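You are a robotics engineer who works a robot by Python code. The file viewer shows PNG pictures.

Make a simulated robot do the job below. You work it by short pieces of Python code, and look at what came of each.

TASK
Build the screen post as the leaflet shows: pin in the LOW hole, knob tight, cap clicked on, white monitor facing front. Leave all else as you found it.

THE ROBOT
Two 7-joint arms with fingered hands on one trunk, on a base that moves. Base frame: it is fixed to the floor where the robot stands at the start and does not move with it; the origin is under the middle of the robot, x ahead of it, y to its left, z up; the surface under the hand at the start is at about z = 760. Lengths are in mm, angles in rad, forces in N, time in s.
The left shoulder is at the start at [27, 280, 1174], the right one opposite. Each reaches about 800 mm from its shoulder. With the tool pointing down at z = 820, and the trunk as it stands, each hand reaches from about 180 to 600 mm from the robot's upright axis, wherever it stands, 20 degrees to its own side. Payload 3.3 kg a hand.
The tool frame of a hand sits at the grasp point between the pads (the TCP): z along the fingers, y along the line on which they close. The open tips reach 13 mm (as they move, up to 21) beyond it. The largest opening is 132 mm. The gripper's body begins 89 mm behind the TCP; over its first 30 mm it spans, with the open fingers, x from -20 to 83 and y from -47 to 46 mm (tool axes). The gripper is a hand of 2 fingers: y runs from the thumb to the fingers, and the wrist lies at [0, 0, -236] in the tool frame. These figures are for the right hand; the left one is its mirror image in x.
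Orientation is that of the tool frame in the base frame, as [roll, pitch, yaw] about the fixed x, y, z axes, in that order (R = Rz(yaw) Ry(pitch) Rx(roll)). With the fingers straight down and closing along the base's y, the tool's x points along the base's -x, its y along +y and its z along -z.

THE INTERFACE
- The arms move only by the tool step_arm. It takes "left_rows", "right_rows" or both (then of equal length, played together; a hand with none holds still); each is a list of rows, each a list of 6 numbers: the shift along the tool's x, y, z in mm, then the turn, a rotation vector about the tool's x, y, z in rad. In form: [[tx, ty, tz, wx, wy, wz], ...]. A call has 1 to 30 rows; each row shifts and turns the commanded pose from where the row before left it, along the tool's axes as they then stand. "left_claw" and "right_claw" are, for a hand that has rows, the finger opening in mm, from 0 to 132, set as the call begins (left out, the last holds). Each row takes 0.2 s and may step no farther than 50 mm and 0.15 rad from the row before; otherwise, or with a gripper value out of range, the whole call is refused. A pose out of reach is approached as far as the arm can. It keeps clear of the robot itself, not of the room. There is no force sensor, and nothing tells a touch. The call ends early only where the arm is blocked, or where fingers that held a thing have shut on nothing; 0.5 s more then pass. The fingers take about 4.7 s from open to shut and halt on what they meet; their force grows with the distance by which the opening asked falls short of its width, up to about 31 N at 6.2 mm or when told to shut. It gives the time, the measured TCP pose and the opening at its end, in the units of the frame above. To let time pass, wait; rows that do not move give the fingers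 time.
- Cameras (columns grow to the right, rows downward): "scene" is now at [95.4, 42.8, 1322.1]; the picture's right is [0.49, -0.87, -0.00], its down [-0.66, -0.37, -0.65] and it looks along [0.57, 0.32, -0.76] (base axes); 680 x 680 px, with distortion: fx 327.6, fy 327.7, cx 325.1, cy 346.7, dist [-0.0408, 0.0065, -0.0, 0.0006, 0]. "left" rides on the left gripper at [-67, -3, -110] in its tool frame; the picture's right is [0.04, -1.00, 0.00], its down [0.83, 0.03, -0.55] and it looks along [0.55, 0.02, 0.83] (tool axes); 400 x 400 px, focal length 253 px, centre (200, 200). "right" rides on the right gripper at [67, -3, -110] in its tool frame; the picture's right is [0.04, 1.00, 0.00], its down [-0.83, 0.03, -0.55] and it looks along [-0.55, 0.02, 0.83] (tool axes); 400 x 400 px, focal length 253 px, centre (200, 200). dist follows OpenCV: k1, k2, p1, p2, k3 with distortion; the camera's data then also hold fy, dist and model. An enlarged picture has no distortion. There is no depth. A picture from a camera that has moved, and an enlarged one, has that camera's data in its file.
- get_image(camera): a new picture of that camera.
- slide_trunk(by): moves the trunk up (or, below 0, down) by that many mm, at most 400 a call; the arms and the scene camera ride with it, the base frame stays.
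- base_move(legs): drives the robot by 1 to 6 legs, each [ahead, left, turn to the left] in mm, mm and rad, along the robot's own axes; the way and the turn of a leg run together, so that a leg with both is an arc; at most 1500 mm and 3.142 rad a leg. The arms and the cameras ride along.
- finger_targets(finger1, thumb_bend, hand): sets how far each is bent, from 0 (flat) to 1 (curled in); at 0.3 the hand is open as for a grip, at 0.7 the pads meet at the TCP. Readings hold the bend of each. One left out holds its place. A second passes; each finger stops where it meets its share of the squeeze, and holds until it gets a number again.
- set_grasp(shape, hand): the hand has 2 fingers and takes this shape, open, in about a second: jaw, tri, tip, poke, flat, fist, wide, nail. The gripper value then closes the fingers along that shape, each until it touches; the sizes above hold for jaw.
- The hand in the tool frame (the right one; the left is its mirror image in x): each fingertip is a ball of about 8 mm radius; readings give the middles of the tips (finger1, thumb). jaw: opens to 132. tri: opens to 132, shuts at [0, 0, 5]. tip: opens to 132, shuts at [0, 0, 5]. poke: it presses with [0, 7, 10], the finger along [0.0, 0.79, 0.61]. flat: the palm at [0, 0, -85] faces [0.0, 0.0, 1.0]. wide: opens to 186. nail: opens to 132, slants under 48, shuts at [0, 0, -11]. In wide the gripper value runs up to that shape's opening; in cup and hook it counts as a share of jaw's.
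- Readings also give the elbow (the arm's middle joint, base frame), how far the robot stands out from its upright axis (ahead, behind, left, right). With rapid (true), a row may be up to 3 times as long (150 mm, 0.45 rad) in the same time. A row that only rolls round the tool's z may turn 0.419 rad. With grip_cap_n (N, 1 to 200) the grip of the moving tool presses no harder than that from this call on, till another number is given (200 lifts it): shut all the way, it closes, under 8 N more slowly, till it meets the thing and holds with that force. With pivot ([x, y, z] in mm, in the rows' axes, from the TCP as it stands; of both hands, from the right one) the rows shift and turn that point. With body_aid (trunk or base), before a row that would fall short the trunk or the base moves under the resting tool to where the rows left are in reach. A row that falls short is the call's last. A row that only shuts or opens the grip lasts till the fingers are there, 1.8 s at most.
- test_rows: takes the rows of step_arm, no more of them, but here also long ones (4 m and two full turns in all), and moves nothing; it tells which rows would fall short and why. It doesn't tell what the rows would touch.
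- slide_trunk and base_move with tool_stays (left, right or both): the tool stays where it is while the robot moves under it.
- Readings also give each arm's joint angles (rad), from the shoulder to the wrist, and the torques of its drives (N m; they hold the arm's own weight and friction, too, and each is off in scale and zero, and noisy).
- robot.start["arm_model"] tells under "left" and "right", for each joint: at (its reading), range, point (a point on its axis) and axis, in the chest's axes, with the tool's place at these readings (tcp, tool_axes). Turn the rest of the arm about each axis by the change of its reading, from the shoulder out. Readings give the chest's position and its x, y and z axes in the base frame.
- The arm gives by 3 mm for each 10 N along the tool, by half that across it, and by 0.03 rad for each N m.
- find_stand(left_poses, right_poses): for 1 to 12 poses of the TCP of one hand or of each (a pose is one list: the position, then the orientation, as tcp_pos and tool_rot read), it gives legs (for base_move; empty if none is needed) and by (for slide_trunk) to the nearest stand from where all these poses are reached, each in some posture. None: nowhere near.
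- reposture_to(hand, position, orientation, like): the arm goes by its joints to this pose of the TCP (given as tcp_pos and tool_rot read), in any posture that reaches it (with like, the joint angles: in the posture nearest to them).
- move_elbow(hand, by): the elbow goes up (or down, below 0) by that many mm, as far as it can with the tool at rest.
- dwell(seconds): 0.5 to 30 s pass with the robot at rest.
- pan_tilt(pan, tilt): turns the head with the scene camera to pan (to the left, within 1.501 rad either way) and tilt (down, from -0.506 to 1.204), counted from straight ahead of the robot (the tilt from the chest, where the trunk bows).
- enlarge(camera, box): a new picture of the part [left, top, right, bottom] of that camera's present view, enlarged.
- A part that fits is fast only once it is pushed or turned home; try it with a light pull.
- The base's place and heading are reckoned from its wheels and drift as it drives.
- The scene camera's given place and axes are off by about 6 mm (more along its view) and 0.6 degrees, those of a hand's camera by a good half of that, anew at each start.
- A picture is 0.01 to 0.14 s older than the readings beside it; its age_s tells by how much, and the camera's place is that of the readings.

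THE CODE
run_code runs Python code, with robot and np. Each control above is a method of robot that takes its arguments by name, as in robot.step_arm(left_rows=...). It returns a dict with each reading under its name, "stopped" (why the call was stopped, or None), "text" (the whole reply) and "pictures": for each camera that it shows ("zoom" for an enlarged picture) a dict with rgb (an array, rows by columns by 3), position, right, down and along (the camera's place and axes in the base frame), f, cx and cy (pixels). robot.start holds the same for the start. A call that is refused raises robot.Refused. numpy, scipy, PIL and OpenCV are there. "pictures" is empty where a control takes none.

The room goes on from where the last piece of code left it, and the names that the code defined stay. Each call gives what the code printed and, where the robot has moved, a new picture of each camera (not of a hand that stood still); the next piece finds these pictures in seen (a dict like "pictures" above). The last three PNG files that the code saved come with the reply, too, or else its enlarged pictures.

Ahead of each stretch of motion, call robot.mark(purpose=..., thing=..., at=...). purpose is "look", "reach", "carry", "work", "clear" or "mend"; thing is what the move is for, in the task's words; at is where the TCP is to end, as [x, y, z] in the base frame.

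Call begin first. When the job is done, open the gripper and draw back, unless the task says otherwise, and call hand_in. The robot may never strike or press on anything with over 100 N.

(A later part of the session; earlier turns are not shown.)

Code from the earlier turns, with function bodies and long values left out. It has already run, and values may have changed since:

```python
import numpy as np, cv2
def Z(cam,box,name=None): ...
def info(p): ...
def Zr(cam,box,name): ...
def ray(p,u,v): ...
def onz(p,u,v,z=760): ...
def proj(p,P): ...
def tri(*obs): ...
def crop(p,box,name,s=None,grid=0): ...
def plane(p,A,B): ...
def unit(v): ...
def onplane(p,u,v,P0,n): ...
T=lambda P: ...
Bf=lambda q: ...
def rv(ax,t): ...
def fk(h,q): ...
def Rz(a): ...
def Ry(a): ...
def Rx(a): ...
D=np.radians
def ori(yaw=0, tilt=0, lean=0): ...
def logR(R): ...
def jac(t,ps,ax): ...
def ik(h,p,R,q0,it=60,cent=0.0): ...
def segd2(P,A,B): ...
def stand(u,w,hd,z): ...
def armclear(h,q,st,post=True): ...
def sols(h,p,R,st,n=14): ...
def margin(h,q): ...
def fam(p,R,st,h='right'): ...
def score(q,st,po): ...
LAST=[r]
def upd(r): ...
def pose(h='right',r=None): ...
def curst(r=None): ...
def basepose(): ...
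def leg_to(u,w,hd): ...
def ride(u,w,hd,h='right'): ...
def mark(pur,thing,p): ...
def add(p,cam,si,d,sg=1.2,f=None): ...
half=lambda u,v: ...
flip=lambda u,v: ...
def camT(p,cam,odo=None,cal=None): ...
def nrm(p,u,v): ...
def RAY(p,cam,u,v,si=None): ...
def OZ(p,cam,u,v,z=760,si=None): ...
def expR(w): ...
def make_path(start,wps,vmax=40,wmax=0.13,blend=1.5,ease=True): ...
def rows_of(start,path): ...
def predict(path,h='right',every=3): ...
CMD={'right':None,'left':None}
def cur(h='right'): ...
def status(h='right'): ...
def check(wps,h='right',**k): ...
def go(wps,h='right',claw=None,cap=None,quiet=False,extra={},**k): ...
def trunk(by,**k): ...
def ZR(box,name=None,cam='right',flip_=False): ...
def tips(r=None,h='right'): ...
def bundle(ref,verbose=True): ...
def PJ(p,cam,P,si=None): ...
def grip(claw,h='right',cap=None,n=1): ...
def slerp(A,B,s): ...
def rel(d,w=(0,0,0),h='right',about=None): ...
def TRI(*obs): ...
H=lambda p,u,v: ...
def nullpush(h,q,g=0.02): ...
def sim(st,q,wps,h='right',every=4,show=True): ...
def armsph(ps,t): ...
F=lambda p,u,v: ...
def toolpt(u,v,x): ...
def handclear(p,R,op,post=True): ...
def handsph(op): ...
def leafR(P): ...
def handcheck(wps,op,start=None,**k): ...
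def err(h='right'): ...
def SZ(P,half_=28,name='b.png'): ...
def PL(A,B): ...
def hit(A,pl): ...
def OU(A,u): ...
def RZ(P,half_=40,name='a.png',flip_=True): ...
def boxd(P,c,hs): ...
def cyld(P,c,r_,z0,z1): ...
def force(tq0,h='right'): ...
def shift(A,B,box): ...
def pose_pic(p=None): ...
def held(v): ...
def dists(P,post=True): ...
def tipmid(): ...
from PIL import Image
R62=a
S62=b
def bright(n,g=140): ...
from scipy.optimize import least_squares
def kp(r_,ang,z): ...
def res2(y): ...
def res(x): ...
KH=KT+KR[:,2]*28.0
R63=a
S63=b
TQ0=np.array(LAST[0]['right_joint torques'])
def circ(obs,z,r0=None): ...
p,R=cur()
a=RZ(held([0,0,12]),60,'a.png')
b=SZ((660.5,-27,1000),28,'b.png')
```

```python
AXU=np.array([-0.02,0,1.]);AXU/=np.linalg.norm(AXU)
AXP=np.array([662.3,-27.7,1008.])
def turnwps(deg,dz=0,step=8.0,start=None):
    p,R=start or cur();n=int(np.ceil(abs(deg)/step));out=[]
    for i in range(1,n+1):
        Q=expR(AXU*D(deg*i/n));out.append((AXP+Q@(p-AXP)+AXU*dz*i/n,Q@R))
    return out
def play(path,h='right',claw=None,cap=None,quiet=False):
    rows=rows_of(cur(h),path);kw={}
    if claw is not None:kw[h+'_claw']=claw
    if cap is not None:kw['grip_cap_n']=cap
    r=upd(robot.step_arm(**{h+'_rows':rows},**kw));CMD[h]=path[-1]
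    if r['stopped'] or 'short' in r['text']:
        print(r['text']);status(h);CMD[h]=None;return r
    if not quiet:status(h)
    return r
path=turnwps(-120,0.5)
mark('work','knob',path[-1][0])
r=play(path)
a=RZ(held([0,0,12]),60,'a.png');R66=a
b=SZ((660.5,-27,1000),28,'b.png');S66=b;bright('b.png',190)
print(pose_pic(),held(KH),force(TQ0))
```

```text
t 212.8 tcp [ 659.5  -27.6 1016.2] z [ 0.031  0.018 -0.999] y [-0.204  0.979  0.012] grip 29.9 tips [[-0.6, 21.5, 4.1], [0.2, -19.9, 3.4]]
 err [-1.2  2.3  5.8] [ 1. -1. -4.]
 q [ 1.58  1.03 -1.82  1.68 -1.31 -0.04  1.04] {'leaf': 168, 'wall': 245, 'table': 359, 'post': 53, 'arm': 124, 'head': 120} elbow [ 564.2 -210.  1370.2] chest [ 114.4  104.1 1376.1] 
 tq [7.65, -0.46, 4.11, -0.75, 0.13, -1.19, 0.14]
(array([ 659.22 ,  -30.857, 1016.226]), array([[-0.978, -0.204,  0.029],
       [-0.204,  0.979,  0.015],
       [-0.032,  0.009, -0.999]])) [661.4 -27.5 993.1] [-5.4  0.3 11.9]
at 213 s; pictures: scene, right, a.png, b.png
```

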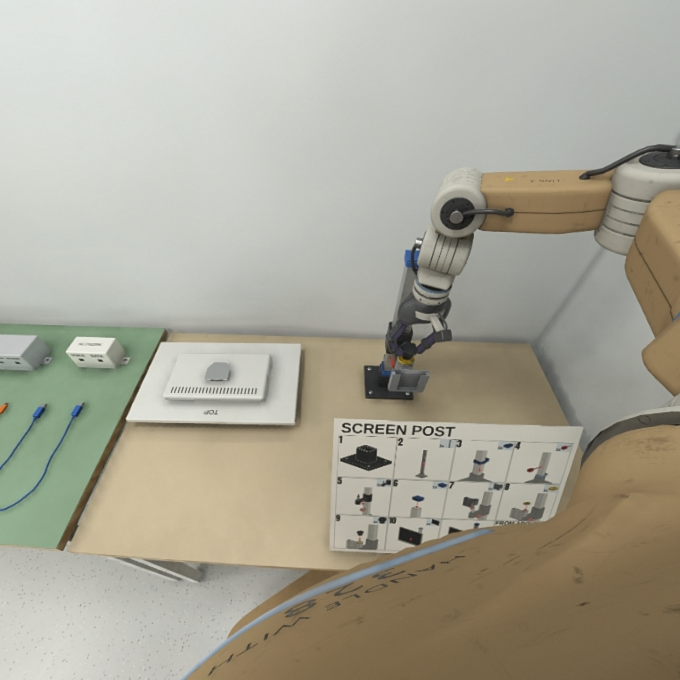

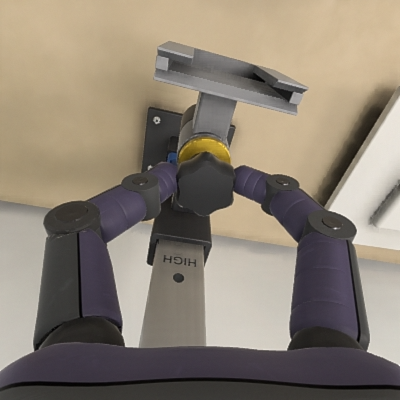

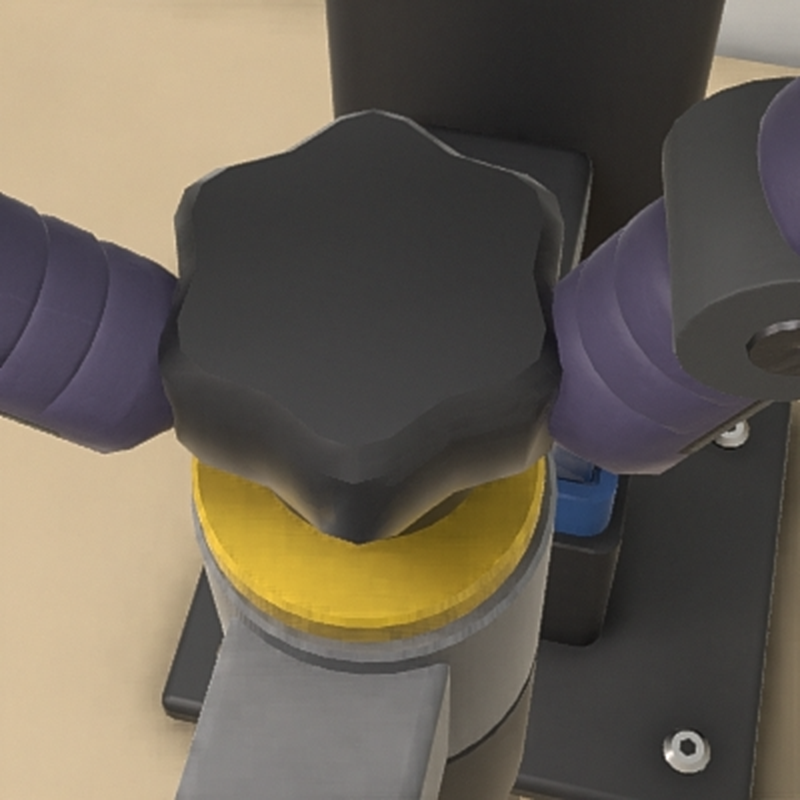

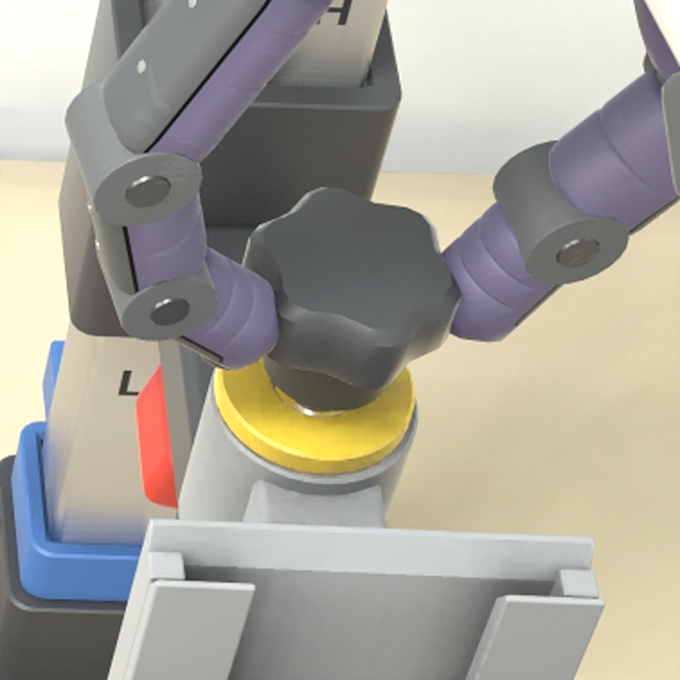

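```python
def turnwps(deg,dz=0,step=8.0,start=None,dl=(0,0)):
    p,R=start or cur();n=int(np.ceil(abs(deg)/step));out=[]
    for i in range(1,n+1):
        Q=expR(AXU*D(deg*i/n));out.append((AXP+Q@(p-AXP)+AXU*dz*i/n+np.r_[dl,0]*min(1,3*i/n),Q@R))
    return out
path=turnwps(-106,0.8,dl=(-1.3,0.3));AXP=AXP+[-1.3,0.3,0]
mark('work','knob',path[-1][0])
r=play(path)
a=RZ(held([0,0,12]),60,'a.png');R67=a
b=SZ((660.5,-27,1000),28,'b.png');S67=b;bright('b.png',190)
print(pose_pic(),held(KH),force(TQ0))
```

```text
t 215.9 tcp [ 660.   -23.4 1015.6] z [ 0.035 -0.007 -0.999] y [ 0.997 -0.066  0.036] grip 29.8 tips [[-0.6, 21.5, 4.1], [0.2, -19.7, 3.9]]
 err [0.8 1.9 4.4] [ 7. -1.  4.]
 q [ 1.55  1.   -1.76  1.67 -1.36 -0.07  2.91] {'leaf': 168, 'wall': 256, 'table': 359, 'post': 53, 'arm': 124, 'head': 119} elbow [ 568.2 -204.  1363.6] chest [ 116.2  105.1 1374.9] 
 tq [8.15, 0.11, 4.13, 0.06, -0.66, -0.32, 0.13]
(array([ 657.991,  -23.843, 1015.605]), array([[ 0.067,  0.997,  0.034],
       [ 0.998, -0.067, -0.003],
       [-0.001,  0.035, -0.999]])) [661.3 -26.1 992.5] [-1.1  2.   6.3]
at 216 s; pictures: scene, right, a.png, b.png
```

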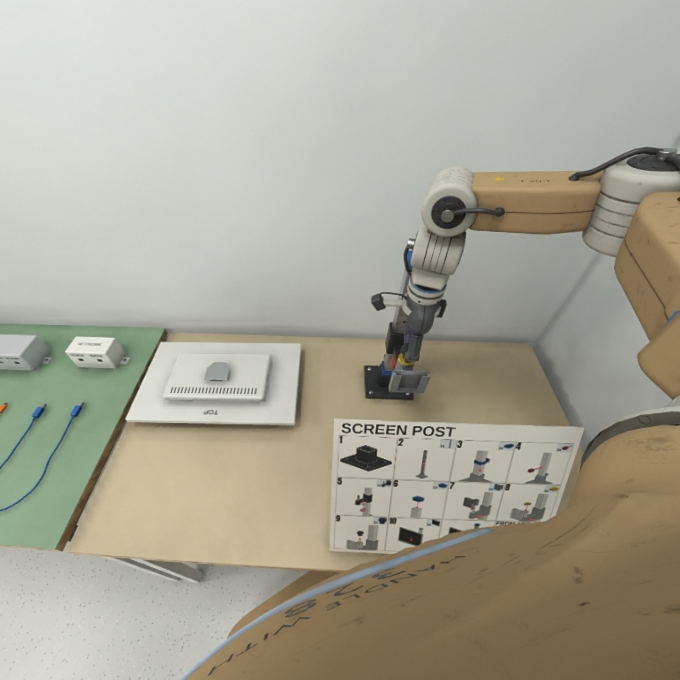

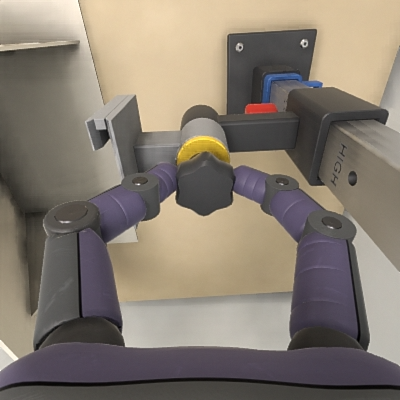

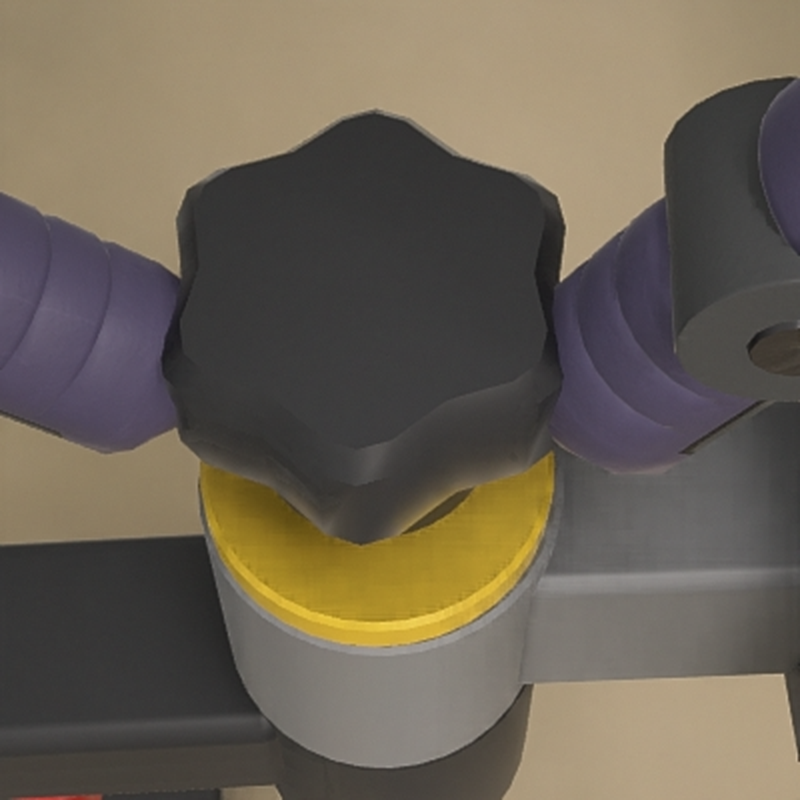

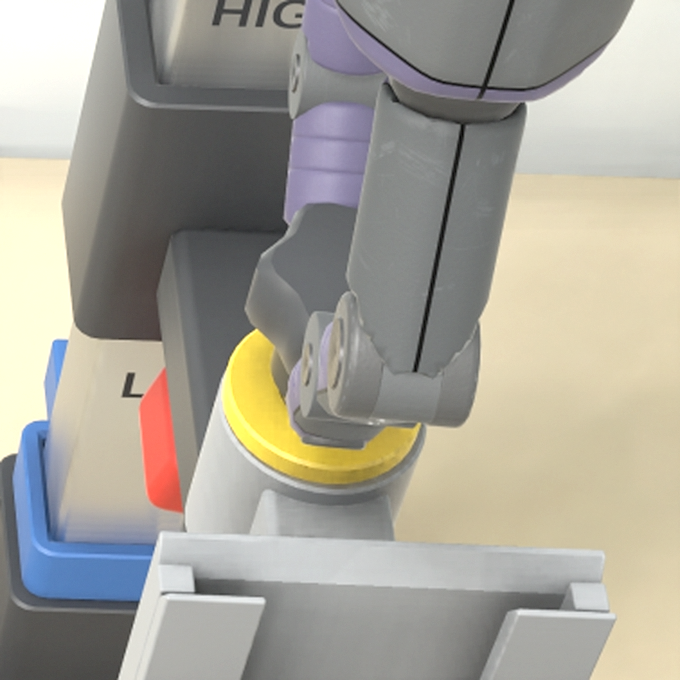

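```python
AXP=np.array([661.1,-27.1,1015.])
TILT=expR(np.cross([0,0,1.],AXU))
def kpose(yaw,z): return (AXP+AXU*(z-AXP[2]),TILT@ori(yaw,0))
def roll(deg,step=0.33,claw=None,quiet=False,ease=True):
    # deg>0: anticlockwise seen from above (tool z points down)
    n=int(np.ceil(abs(D(deg))/step+(1 if ease else 0)));wt=np.ones(n)
    if ease and n>2: wt[0]=wt[-1]=.5
    wt=wt/wt.sum();rows=[[0,0,0,0,0,float(-D(deg)*w_)] for w_ in wt];p,R=cur();kw={} if claw is None else {'right_claw':claw}
    r=upd(robot.step_arm(right_rows=rows,**kw));CMD['right']=(p,R@Rz(-D(deg)))
    if r['stopped'] or 'short' in r['text']:
        print(r['text']);status();CMD['right']=None;return r
    if not quiet:status()
    return r
mark('reach','knob',kpose(132,1016)[0])
r=go([kpose(-94,1015.5)],claw=44,vmax=2,quiet=False)
print(LAST[0]['right_opening'] if 'right_opening' in LAST[0] else [k for k in LAST[0].keys()])
```

```text
t 217.1 tcp [ 661.6  -26.7 1017.5] z [ 0.025 -0.001 -1.   ] y [ 0.997 -0.074  0.025] grip 43.4 tips [[-0.6, 29.2, 5.1], [0.5, -31.0, 5.0]]
 err [0.5 0.4 2. ] [-1. -5. -4.]
 q [ 1.57  1.   -1.79  1.66 -1.34 -0.04  2.9 ] {'leaf': 171, 'wall': 253, 'table': 360, 'post': 50, 'arm': 125, 'head': 122} elbow [ 568.9 -205.4 1371. ] chest [ 117.   104.7 1375.9] 
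 tq [10.73, 0.04, 5.59, 0.72, -0.22, -0.01, 0.12]
['stopped', 'text', 'time', 'left_tcp_pos', 'left_tool_rot', 'left_gripper_width', 'left_shape', 'left_bend', 'left_fingertips', 'left_joint angles', 'left_joint torques', 'left_elbow', 'right_tcp_pos', 'right_tool_rot', 'right_gripper_width', 'right_shape', 'right_bend', 'right_fingertips', 'right_joint angles', 'right_joint torques', 'right_elbow', "right joints allow a turn about the tool's z of", 'trunk travel left (down, up)', 'robot x, y, heading', 'stands out', 'chest position', 'chest axes', 'head pan, tilt', 'pictures']
at 217 s; pictures: scene, right
```

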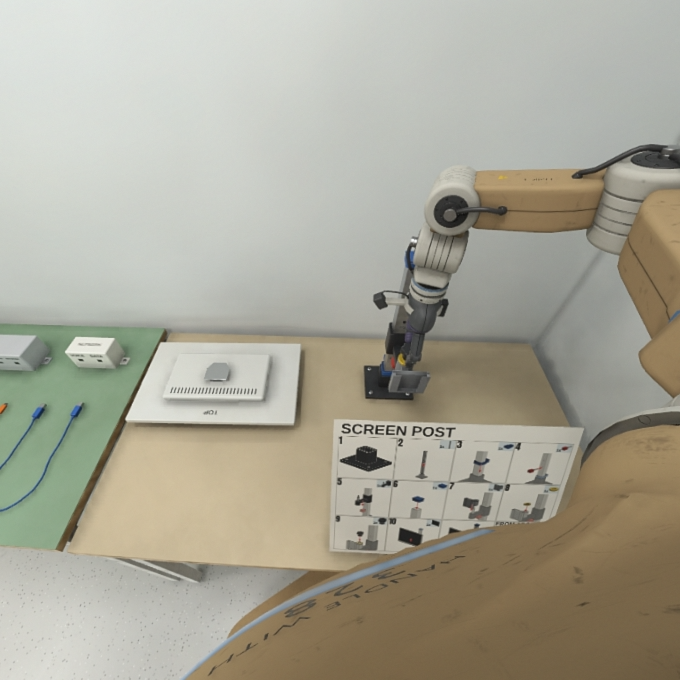

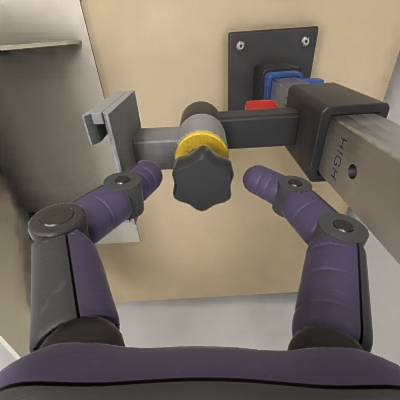

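```python
print(LAST[0]["right joints allow a turn about the tool's z of"],handclear(*kpose(136,1015),44))
r=roll(230)
a=RZ((661,-27,1005),60,'a.png');R68=a
b=SZ((660.5,-27,1000),28,'b.png');S68=b;bright('b.png',190)
```

```text
[0.0, -5.934] {'leaf': 117, 'wall': 223, 'table': 239, 'post': 25, 'arm': 18, 'head': 15}
t 220.5 tcp [ 662.1  -27.7 1018.3] z [ 0.024  0.004 -1.   ] y [-0.698 -0.716 -0.02 ] grip 43.2 tips [[-0.6, 29.2, 5.1], [0.5, -31.0, 5.0]]
 err [ 1.  -0.6  2.8] [ 4. -4. -5.]
 q [ 1.8   0.96 -2.16  1.69 -1.14  0.06 -1.05] {'leaf': 171, 'wall': 254, 'table': 360, 'post': 50, 'arm': 125, 'head': 122} elbow [ 571.4 -198.4 1405.6] chest [ 115.6  104.6 1378.4] 
 tq [10.5, -2.69, 5.11, -0.01, -0.23, 0.02, 0.06]
at 220 s; pictures: scene, right, a.png, b.png
```

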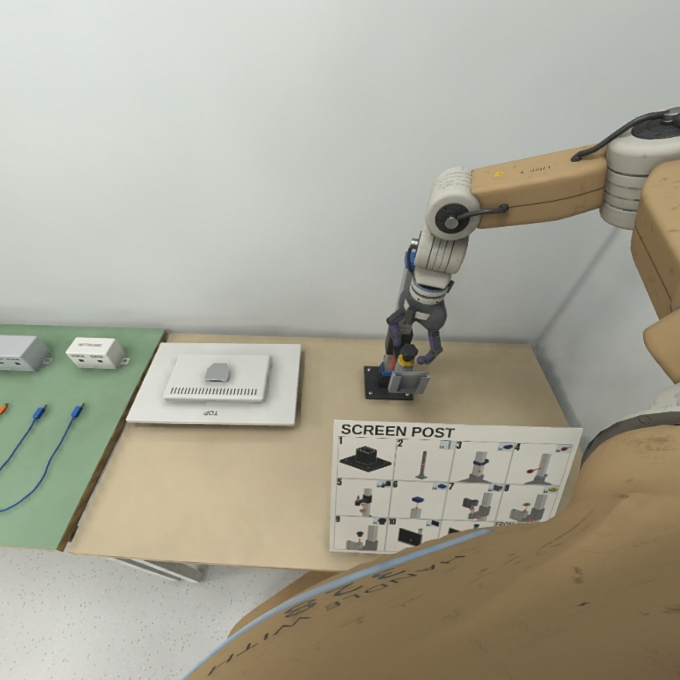

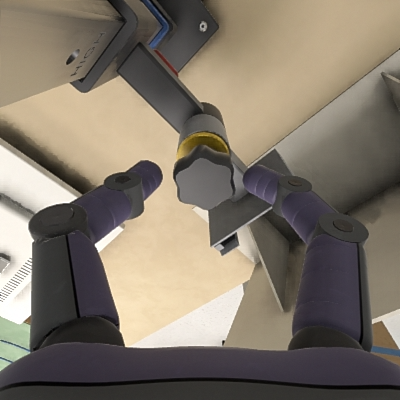

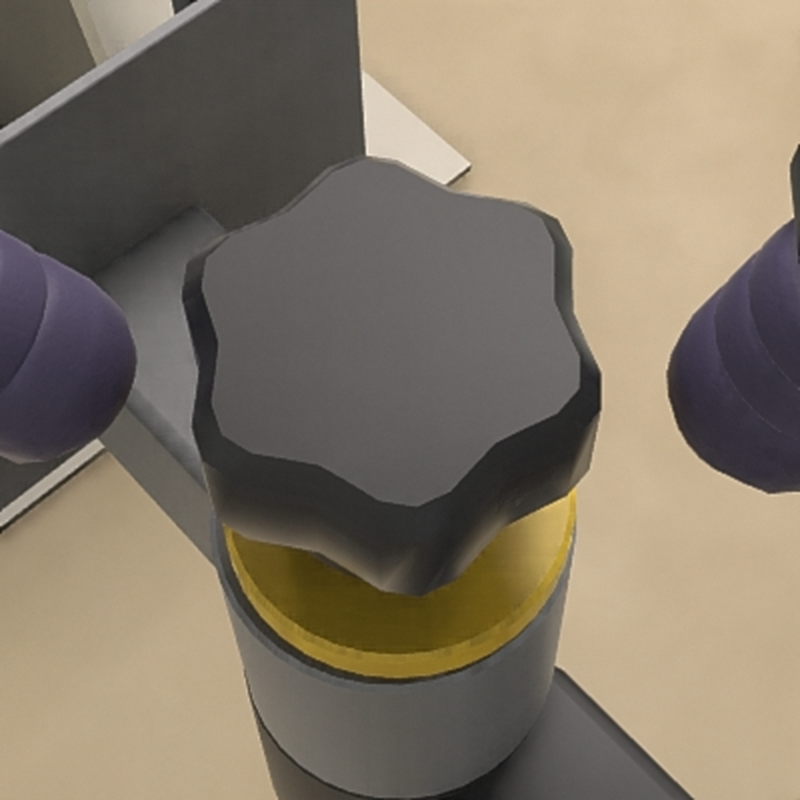

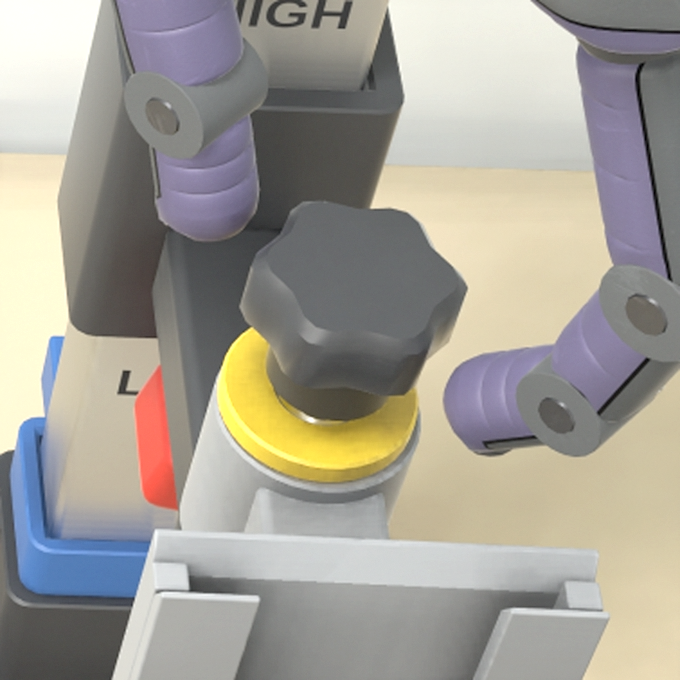

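```python
def roll(deg,step=0.33,claw=None,quiet=False,dz0=0,dz1=0):
    # deg>0: anticlockwise seen from above; dz0/dz1: shift up in first/last row
    A=abs(D(deg));e=min(0.14,A/2);n=int(np.ceil((A-2*e)/step-1e-9));an=[e]+[(A-2*e)/max(n,1)]*n+[e];sg=-np.sign(deg)
    rows=[[0,0,0,0,0,float(sg*x_)] for x_ in an];rows[0][2]=-dz0;rows[-1][2]=-dz1
    p,R=cur();kw={} if claw is None else {'right_claw':claw}
    r=upd(robot.step_arm(right_rows=rows,**kw));CMD['right']=(p-R[:,2]*(dz0+dz1),R@Rz(-D(deg)))
    if r['stopped'] or 'short' in r['text']:
        print(r['text']);status();CMD['right']=None;return r
    if not quiet:status()
    return r
mark('work','knob',kpose(-90,1012)[0])
r=go([rel((-0.3,0.3,-1.5))],claw=0)
if LAST[0]['right_gripper_width']>34: grip(0)
a=RZ((661,-27,1005),60,'a.png');R69=a
r=roll(-124,step=.22,dz0=-3)
b=SZ((660.5,-27,1000),28,'b.png');S69=b;bright('b.png',190)
c_=RZ((661,-27,1005),60,'c.png');R69c=c_
print(force(TQ0))
```

```text
t 222.1 tcp [ 662.7  -25.9 1015.6] z [ 0.024  0.006 -1.   ] y [-0.7   -0.713 -0.021] grip 28.4 tips [[-0.2, 22.9, 5.2], [0.2, -20.0, 4.2]]
 err [1.9 0.9 1.6] [ 6. -4. -8.]
 q [ 1.79  0.96 -2.16  1.69 -1.14  0.05 -1.04] {'leaf': 172, 'wall': 252, 'table': 359, 'post': 48, 'arm': 124, 'head': 121} elbow [ 569.  -194.4 1405.5] chest [ 118.3  104.  1379. ] 
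 tq [9.68, -2.71, 5.05, 0.57, -0.29, 0.27, 0.01]
t 224.8 tcp [ 661.2  -27.1 1014.5] z [ 0.022  0.005 -1.   ] y [-0.203  0.979  0.001] grip 28.5 tips [[0.3, 22.3, 3.9], [0.2, -20.0, 4.2]]
 err [ 0.4 -0.3  3.5] [ 5. -2. -5.]
 q [ 1.65  1.   -1.93  1.66 -1.26 -0.    1.07] {'leaf': 170, 'wall': 253, 'table': 358, 'post': 49, 'arm': 123, 'head': 119} elbow [ 564.9 -202.3 1381.3] chest [ 115.8  104.  1376.3] 
 tq [8.16, -1.96, 5.08, 0.46, 0.5, 0.19, 0.1]
[-0.3 -2.5  8.3]
at 225 s; pictures: scene, right, a.png, b.png, c.png
```

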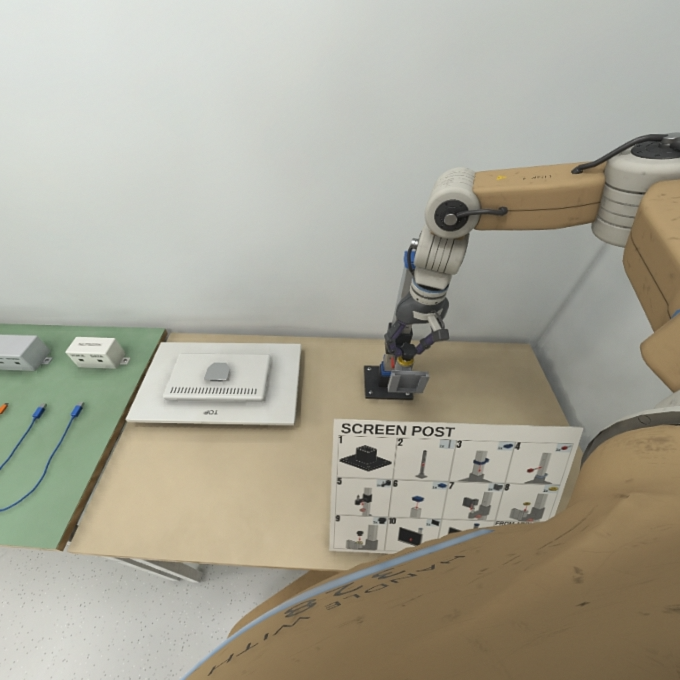

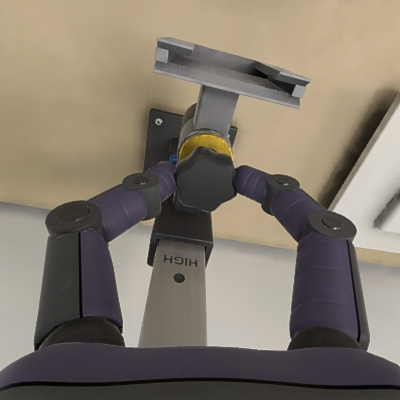

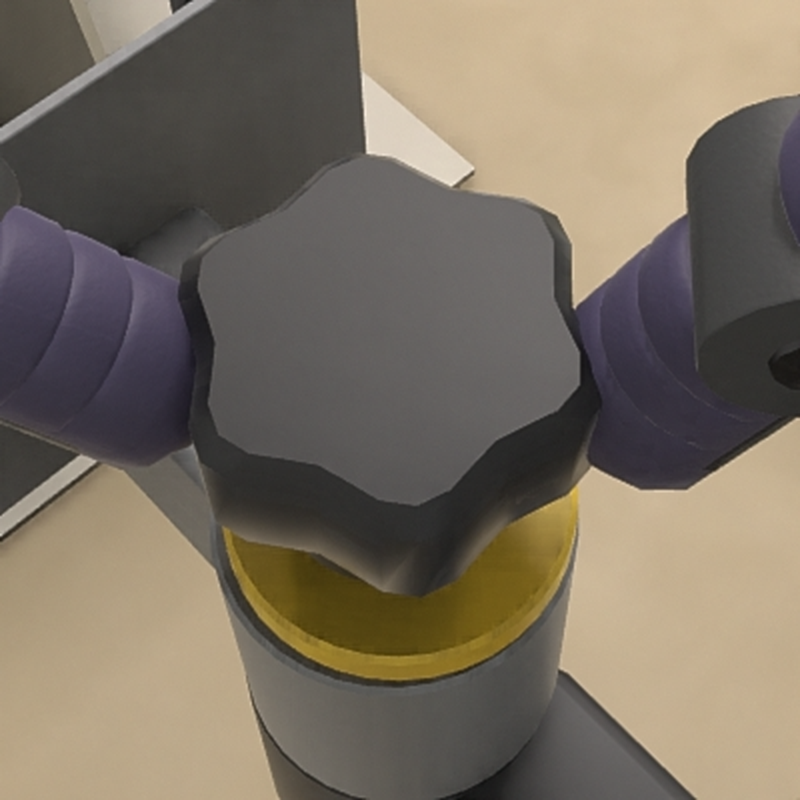

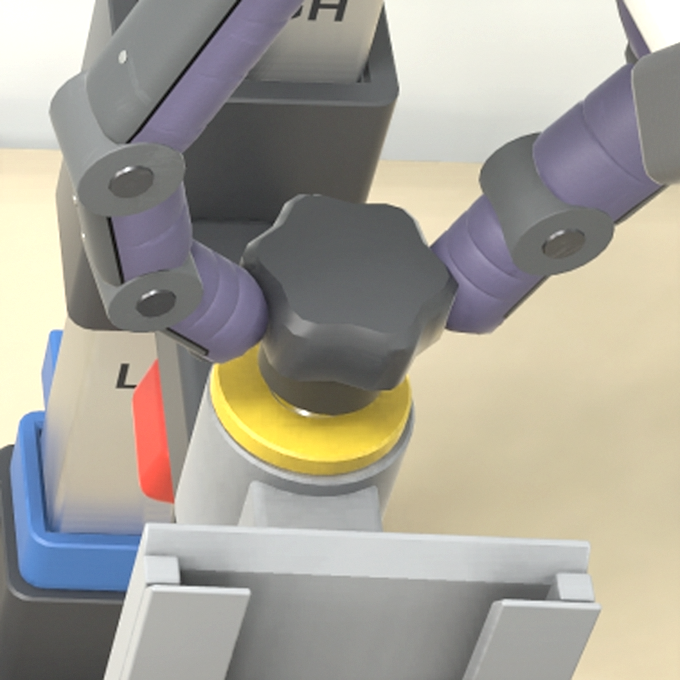

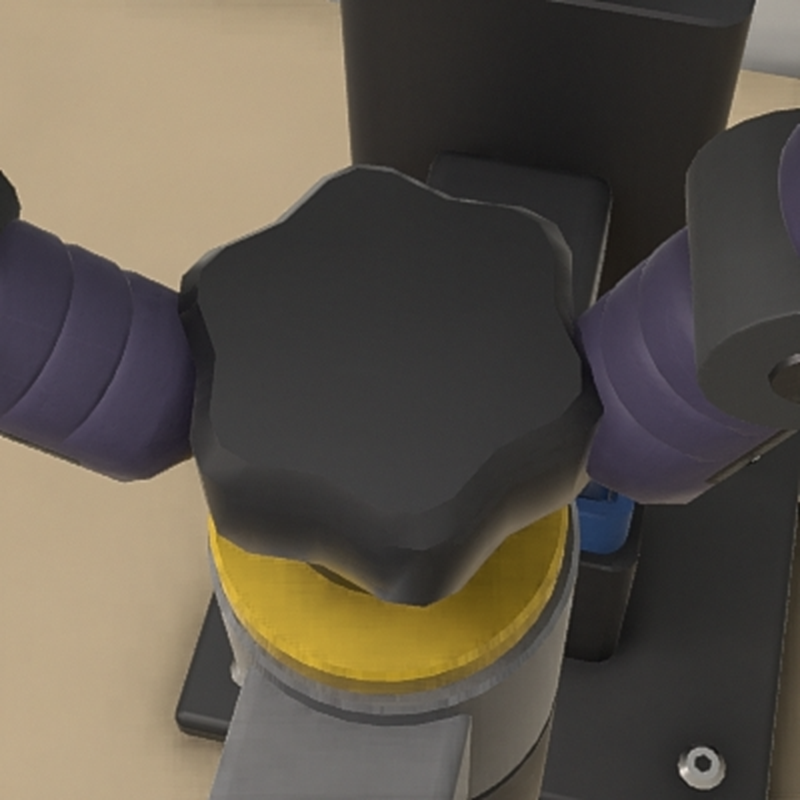

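```python
def ymask(p):
    im=np.asarray(p['rgb']).astype(float);return ((im[...,0]-im[...,2])/(im[...,0]+im[...,2]+20))
tiles=[]
for nm in ['S64','S65','S66','S68','S69']:
    p=globals()[nm];m=ymask(p);im=np.asarray(p['rgb']).astype(float)
    mk=((m>0.45)&(im[...,0]>70)).astype('uint8');mk[:300]=0;mk[:,:205]=0
    ys,xs=np.nonzero(mk);x0=(xs.min()+xs.max())/2;y1=ys.max()
    col=im[:,int(x0+14):int(x0+20),0].mean(1)
    # hub edge: last dark sample above washer front
    yy=np.arange(y1-80,y1-30);dark=yy[col[yy]<70];print(nm,im.shape,x0,y1,dark.max(),y1-dark.max())
    t=im[int(y1)-130:int(y1)+10,int(x0)-110:int(x0)+110];tiles.append(np.clip((t/170)**.8*255,0,255))
g=np.vstack([np.hstack(tiles[:2]),np.hstack(tiles[2:4]),np.hstack([tiles[4],tiles[4]*0])]).astype('uint8')
Image.fromarray(g).resize((g.shape[1]*2,g.shape[0]*2),Image.LANCZOS).save('a.png')
```

```text
S64 (680, 680, 3) 314.5 469 407 62
S65 (680, 680, 3) 313.0 481 419 62
S66 (680, 680, 3) 314.5 471 410 61
S68 (680, 680, 3) 316.0 479 419 60
S69 (680, 680, 3) 310.5 472 414 58
at 225 s; pictures: a.png
```

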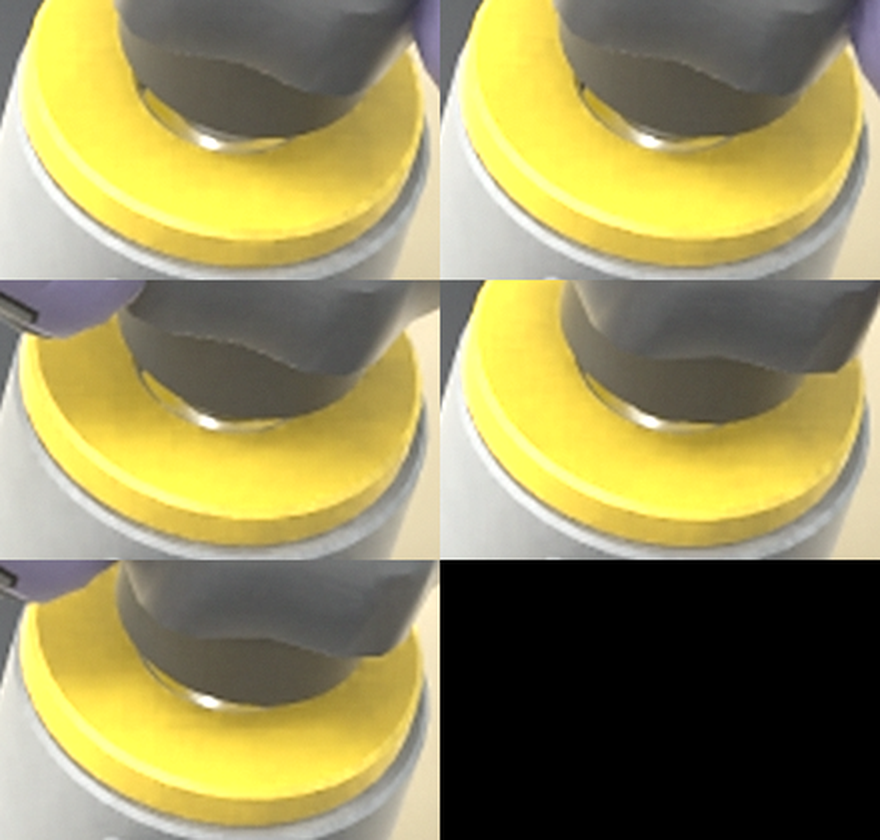

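```python
def gap(name='b.png'):
    p=SZ((660.5,-27,1000),28,name);bright(name,190);m=ymask(p);im=np.asarray(p['rgb']).astype(float)
    mk=((m>0.45)&(im[...,0]>70)).astype('uint8');mk[:300]=0;mk[:,:205]=0
    ys,xs=np.nonzero(mk);x0=(xs.min()+xs.max())/2;y1=ys.max();col=im[:,int(x0+14):int(x0+20),0].mean(1)
    yy=np.arange(y1-80,y1-25);dark=yy[col[yy]<70];print('gap px',y1-dark.max(),'x0',x0);return p
def brief():
    r=LAST[0];print(round(r['time'],1),pose()[0].round(1),'grip',r['right_gripper_width'],'err',err(),'tq7',r['right_joint torques'][6],'j7',r['right_joint angles'][6],force(TQ0))
def back(deg,dz=2.3):
    p,R=cur();mark('reach','knob',p+[0,0,dz])
    play([(p-R[:,2]*dz,R)],claw=44,quiet=True)
    assert LAST[0]['right_gripper_width']>40
    roll(deg,step=.38,quiet=True)
def stroke(deg,dz=-3,step=.3):
    p,R=cur();mark('work','knob',p+[0,0,dz])
    play([(p,R)],claw=0,quiet=True);brief()
    roll(-deg,step=step,dz0=dz,quiet=True);brief()
r=roll(-102,step=.28,quiet=True);brief()
back(226)
S70=gap('a.png')
stroke(226)
c_=RZ((661,-27,1005),60,'c.png')
back(226)
S71=gap('b.png')
```

```text
226.7 [ 660.7  -27.4 1015.5] grip 28.5 err [-0.157 -0.588  4.5  ] tq7 0.13 j7 2.817 [-2.6  0.5  5.3]
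Traceback (most recent call last):
  File "code150", line 18, in <module>
    back(226)
    ~~~~^^^^^
  File "code150", line 11, in back
    assert LAST[0]['right_gripper_width']>40
           ^^^^^^^^^^^^^^^^^^^^^^^^^^^^^^^^^
AssertionError
at 227 s; pictures: scene, right
```

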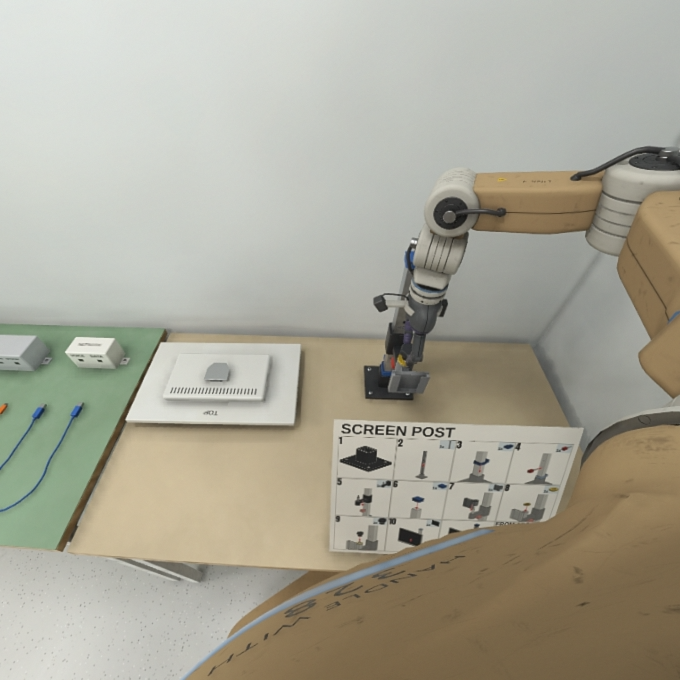

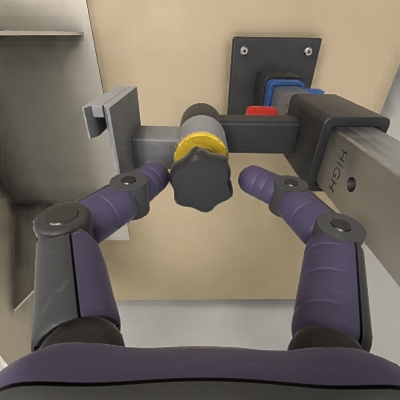

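```python
print(LAST[0]['right_gripper_width'])
def back(deg,dz=2.3):
    p,R=cur();mark('reach','knob',p+[0,0,dz])
    upd(robot.step_arm(right_rows=[[0]*6],right_claw=45))
    assert LAST[0]['right_gripper_width']>41,LAST[0]['right_gripper_width']
    roll(deg,step=.38,quiet=True,dz0=dz)
def stroke(deg,dz=-2,step=.3):
    p,R=cur();mark('work','knob',p+[0,0,dz])
    upd(robot.step_arm(right_rows=[[0]*6],right_claw=0));brief()
    roll(-deg,step=step,dz0=dz,quiet=True);brief()
back(226,0.3)
S70=gap('a.png')
stroke(226)
c_=RZ((661,-27,1005),60,'c.png')
back(226,1.2)
S71=gap('b.png');status()
```

```text
33.9
gap px 56 x0 317.0
231.9 [ 661.7  -26.3 1013.4] grip 30.4 err [ 0.921  0.507 -0.2  ] tq7 0.09 j7 -1.038 [ 0.8  0.9 -1.3]
235.4 [ 661.8  -26.  1013.1] grip 30.4 err [0.927 0.82  1.5  ] tq7 0.08 j7 2.833 [-0.8 -0.5 -0.1]
gap px 54 x0 319.5
t 239.6 tcp [ 662.6  -27.1 1014.7] z [ 0.021  0.006 -1.   ] y [-0.698 -0.716 -0.019] grip 44.4 tips [[0.4, 30.9, 5.1], [0.3, -31.0, 5.0]]
 err [ 1.8 -0.3  1.9] [ 6. -1. -5.]
 q [ 1.84  0.95 -2.22  1.7  -1.11  0.08 -1.03] {'leaf': 170, 'wall': 253, 'table': 357, 'post': 49, 'arm': 122, 'head': 119} elbow [ 564.4 -193.7 1405.4] chest [ 116.3  104.2 1372.1] 
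 tq [10.95, -2.95, 5.32, -0.1, -0.22, 0.0, 0.04]
at 240 s; pictures: scene, right, a.png, c.png, b.png
```

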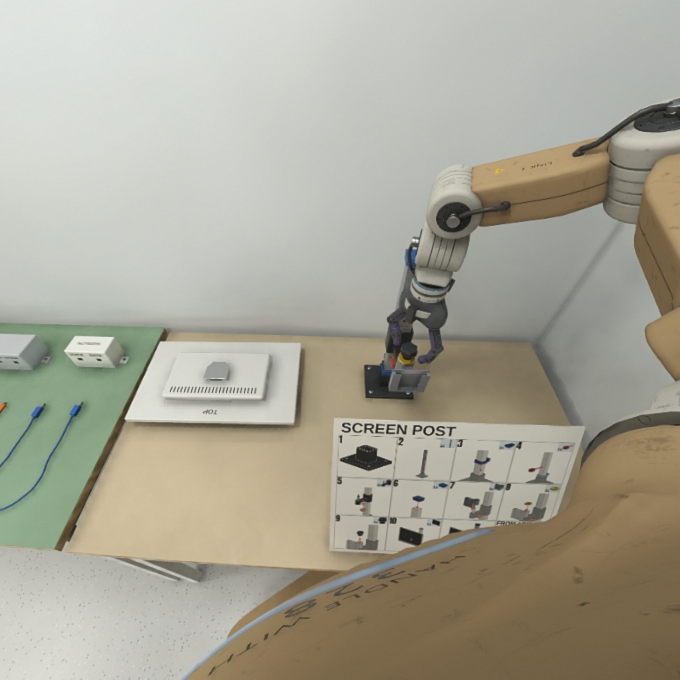

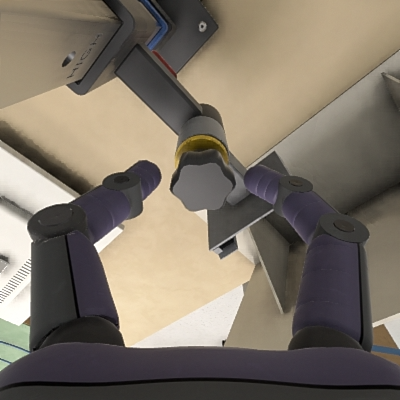

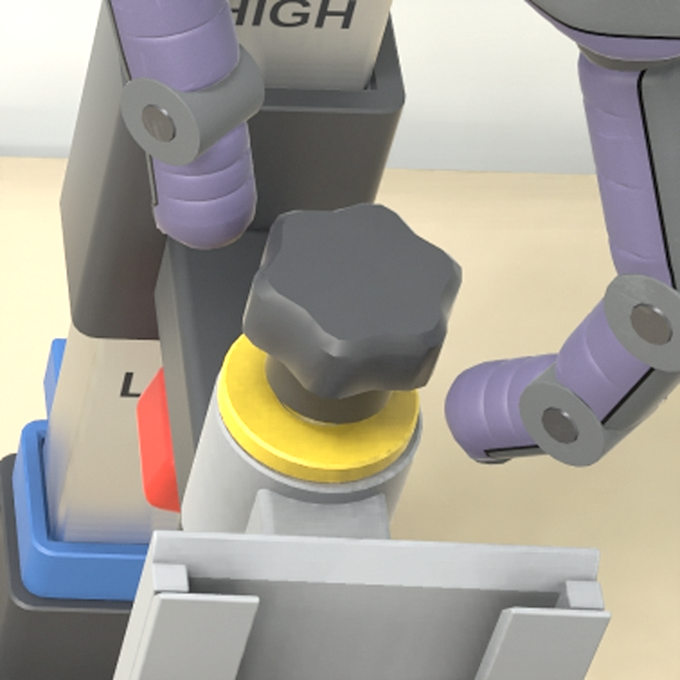

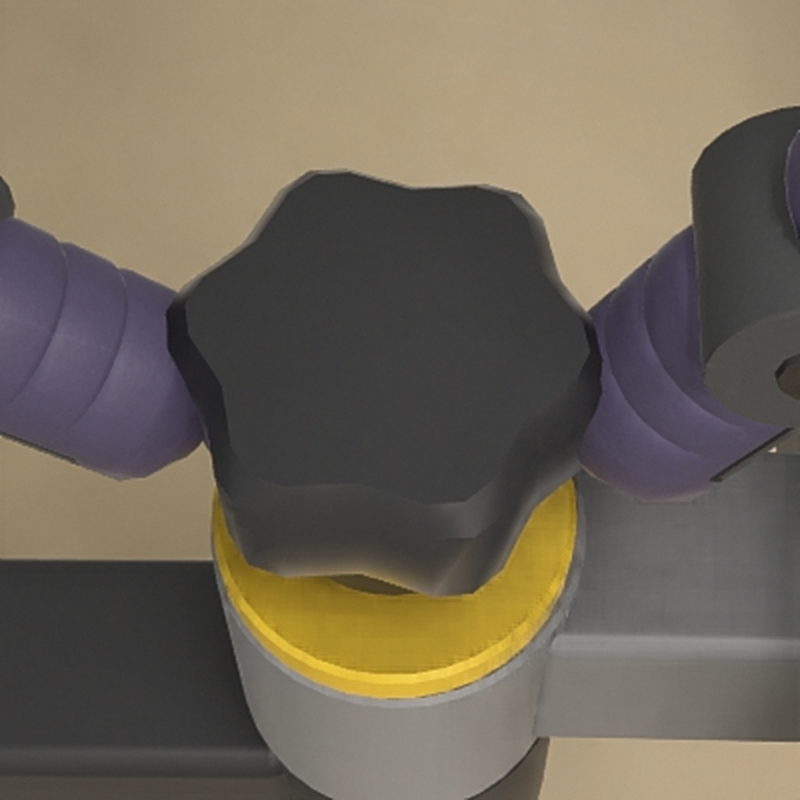

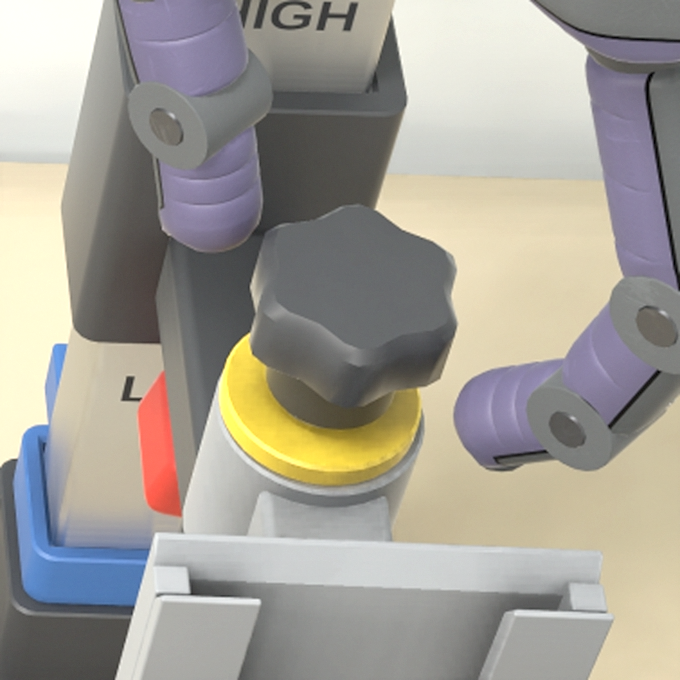

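```python
for i,nm in enumerate(['a.png','b.png']):
    stroke(226)
    c_=RZ((661,-27,1005),60,'c.png')
    if abs(LAST[0]['right_joint torques'][6])>0.25 or CMD['right'] is None: print('tight?');break
    back(226,1.2)
    Sg=gap(nm)
status()
```

```text
241.0 [ 662.9  -28.1 1013.1] grip 28.2 err [ 2.04  -1.324  0.3  ] tq7 0.02 j7 -1.03 [ 2.   0.3 -1.3]
244.4 [ 661.8  -26.7 1013. ] grip 28.2 err [0.934 0.113 2.199] tq7 0.15 j7 2.834 [-1.2  0.3  1.4]
gap px 51 x0 318.5
249.5 [ 660.9  -26.  1012.9] grip 29.7 err [0.031 0.762 0.9  ] tq7 0.12 j7 -1.054 [-0.6 -0.4  0.3]
252.9 [ 660.1  -26.9 1011.7] grip 30.1 err [-0.773 -0.084  1.699] tq7 0.1 j7 2.822 [-1.6  1.   1.3]
gap px 48 x0 308.5
t 256.8 tcp [ 661.7  -27.2 1013.5] z [ 0.022  0.003 -1.   ] y [-0.697 -0.717 -0.018] grip 45.1 tips [[-0.7, 30.1, 5.2], [-0.3, -30.3, 5.0]]
 err [ 0.8 -0.4  2.3] [ 3. -2. -3.]
 q [ 1.82  0.96 -2.19  1.7  -1.13  0.06 -1.04] {'leaf': 168, 'wall': 254, 'table': 356, 'post': 50, 'arm': 121, 'head': 117} elbow [ 567.8 -195.  1398.7] chest [ 116.2  104.9 1371.4] 
 tq [10.55, -1.89, 5.38, 0.02, -0.08, -0.1, 0.09]
at 257 s; pictures: scene, a.png, c.png, b.png
```

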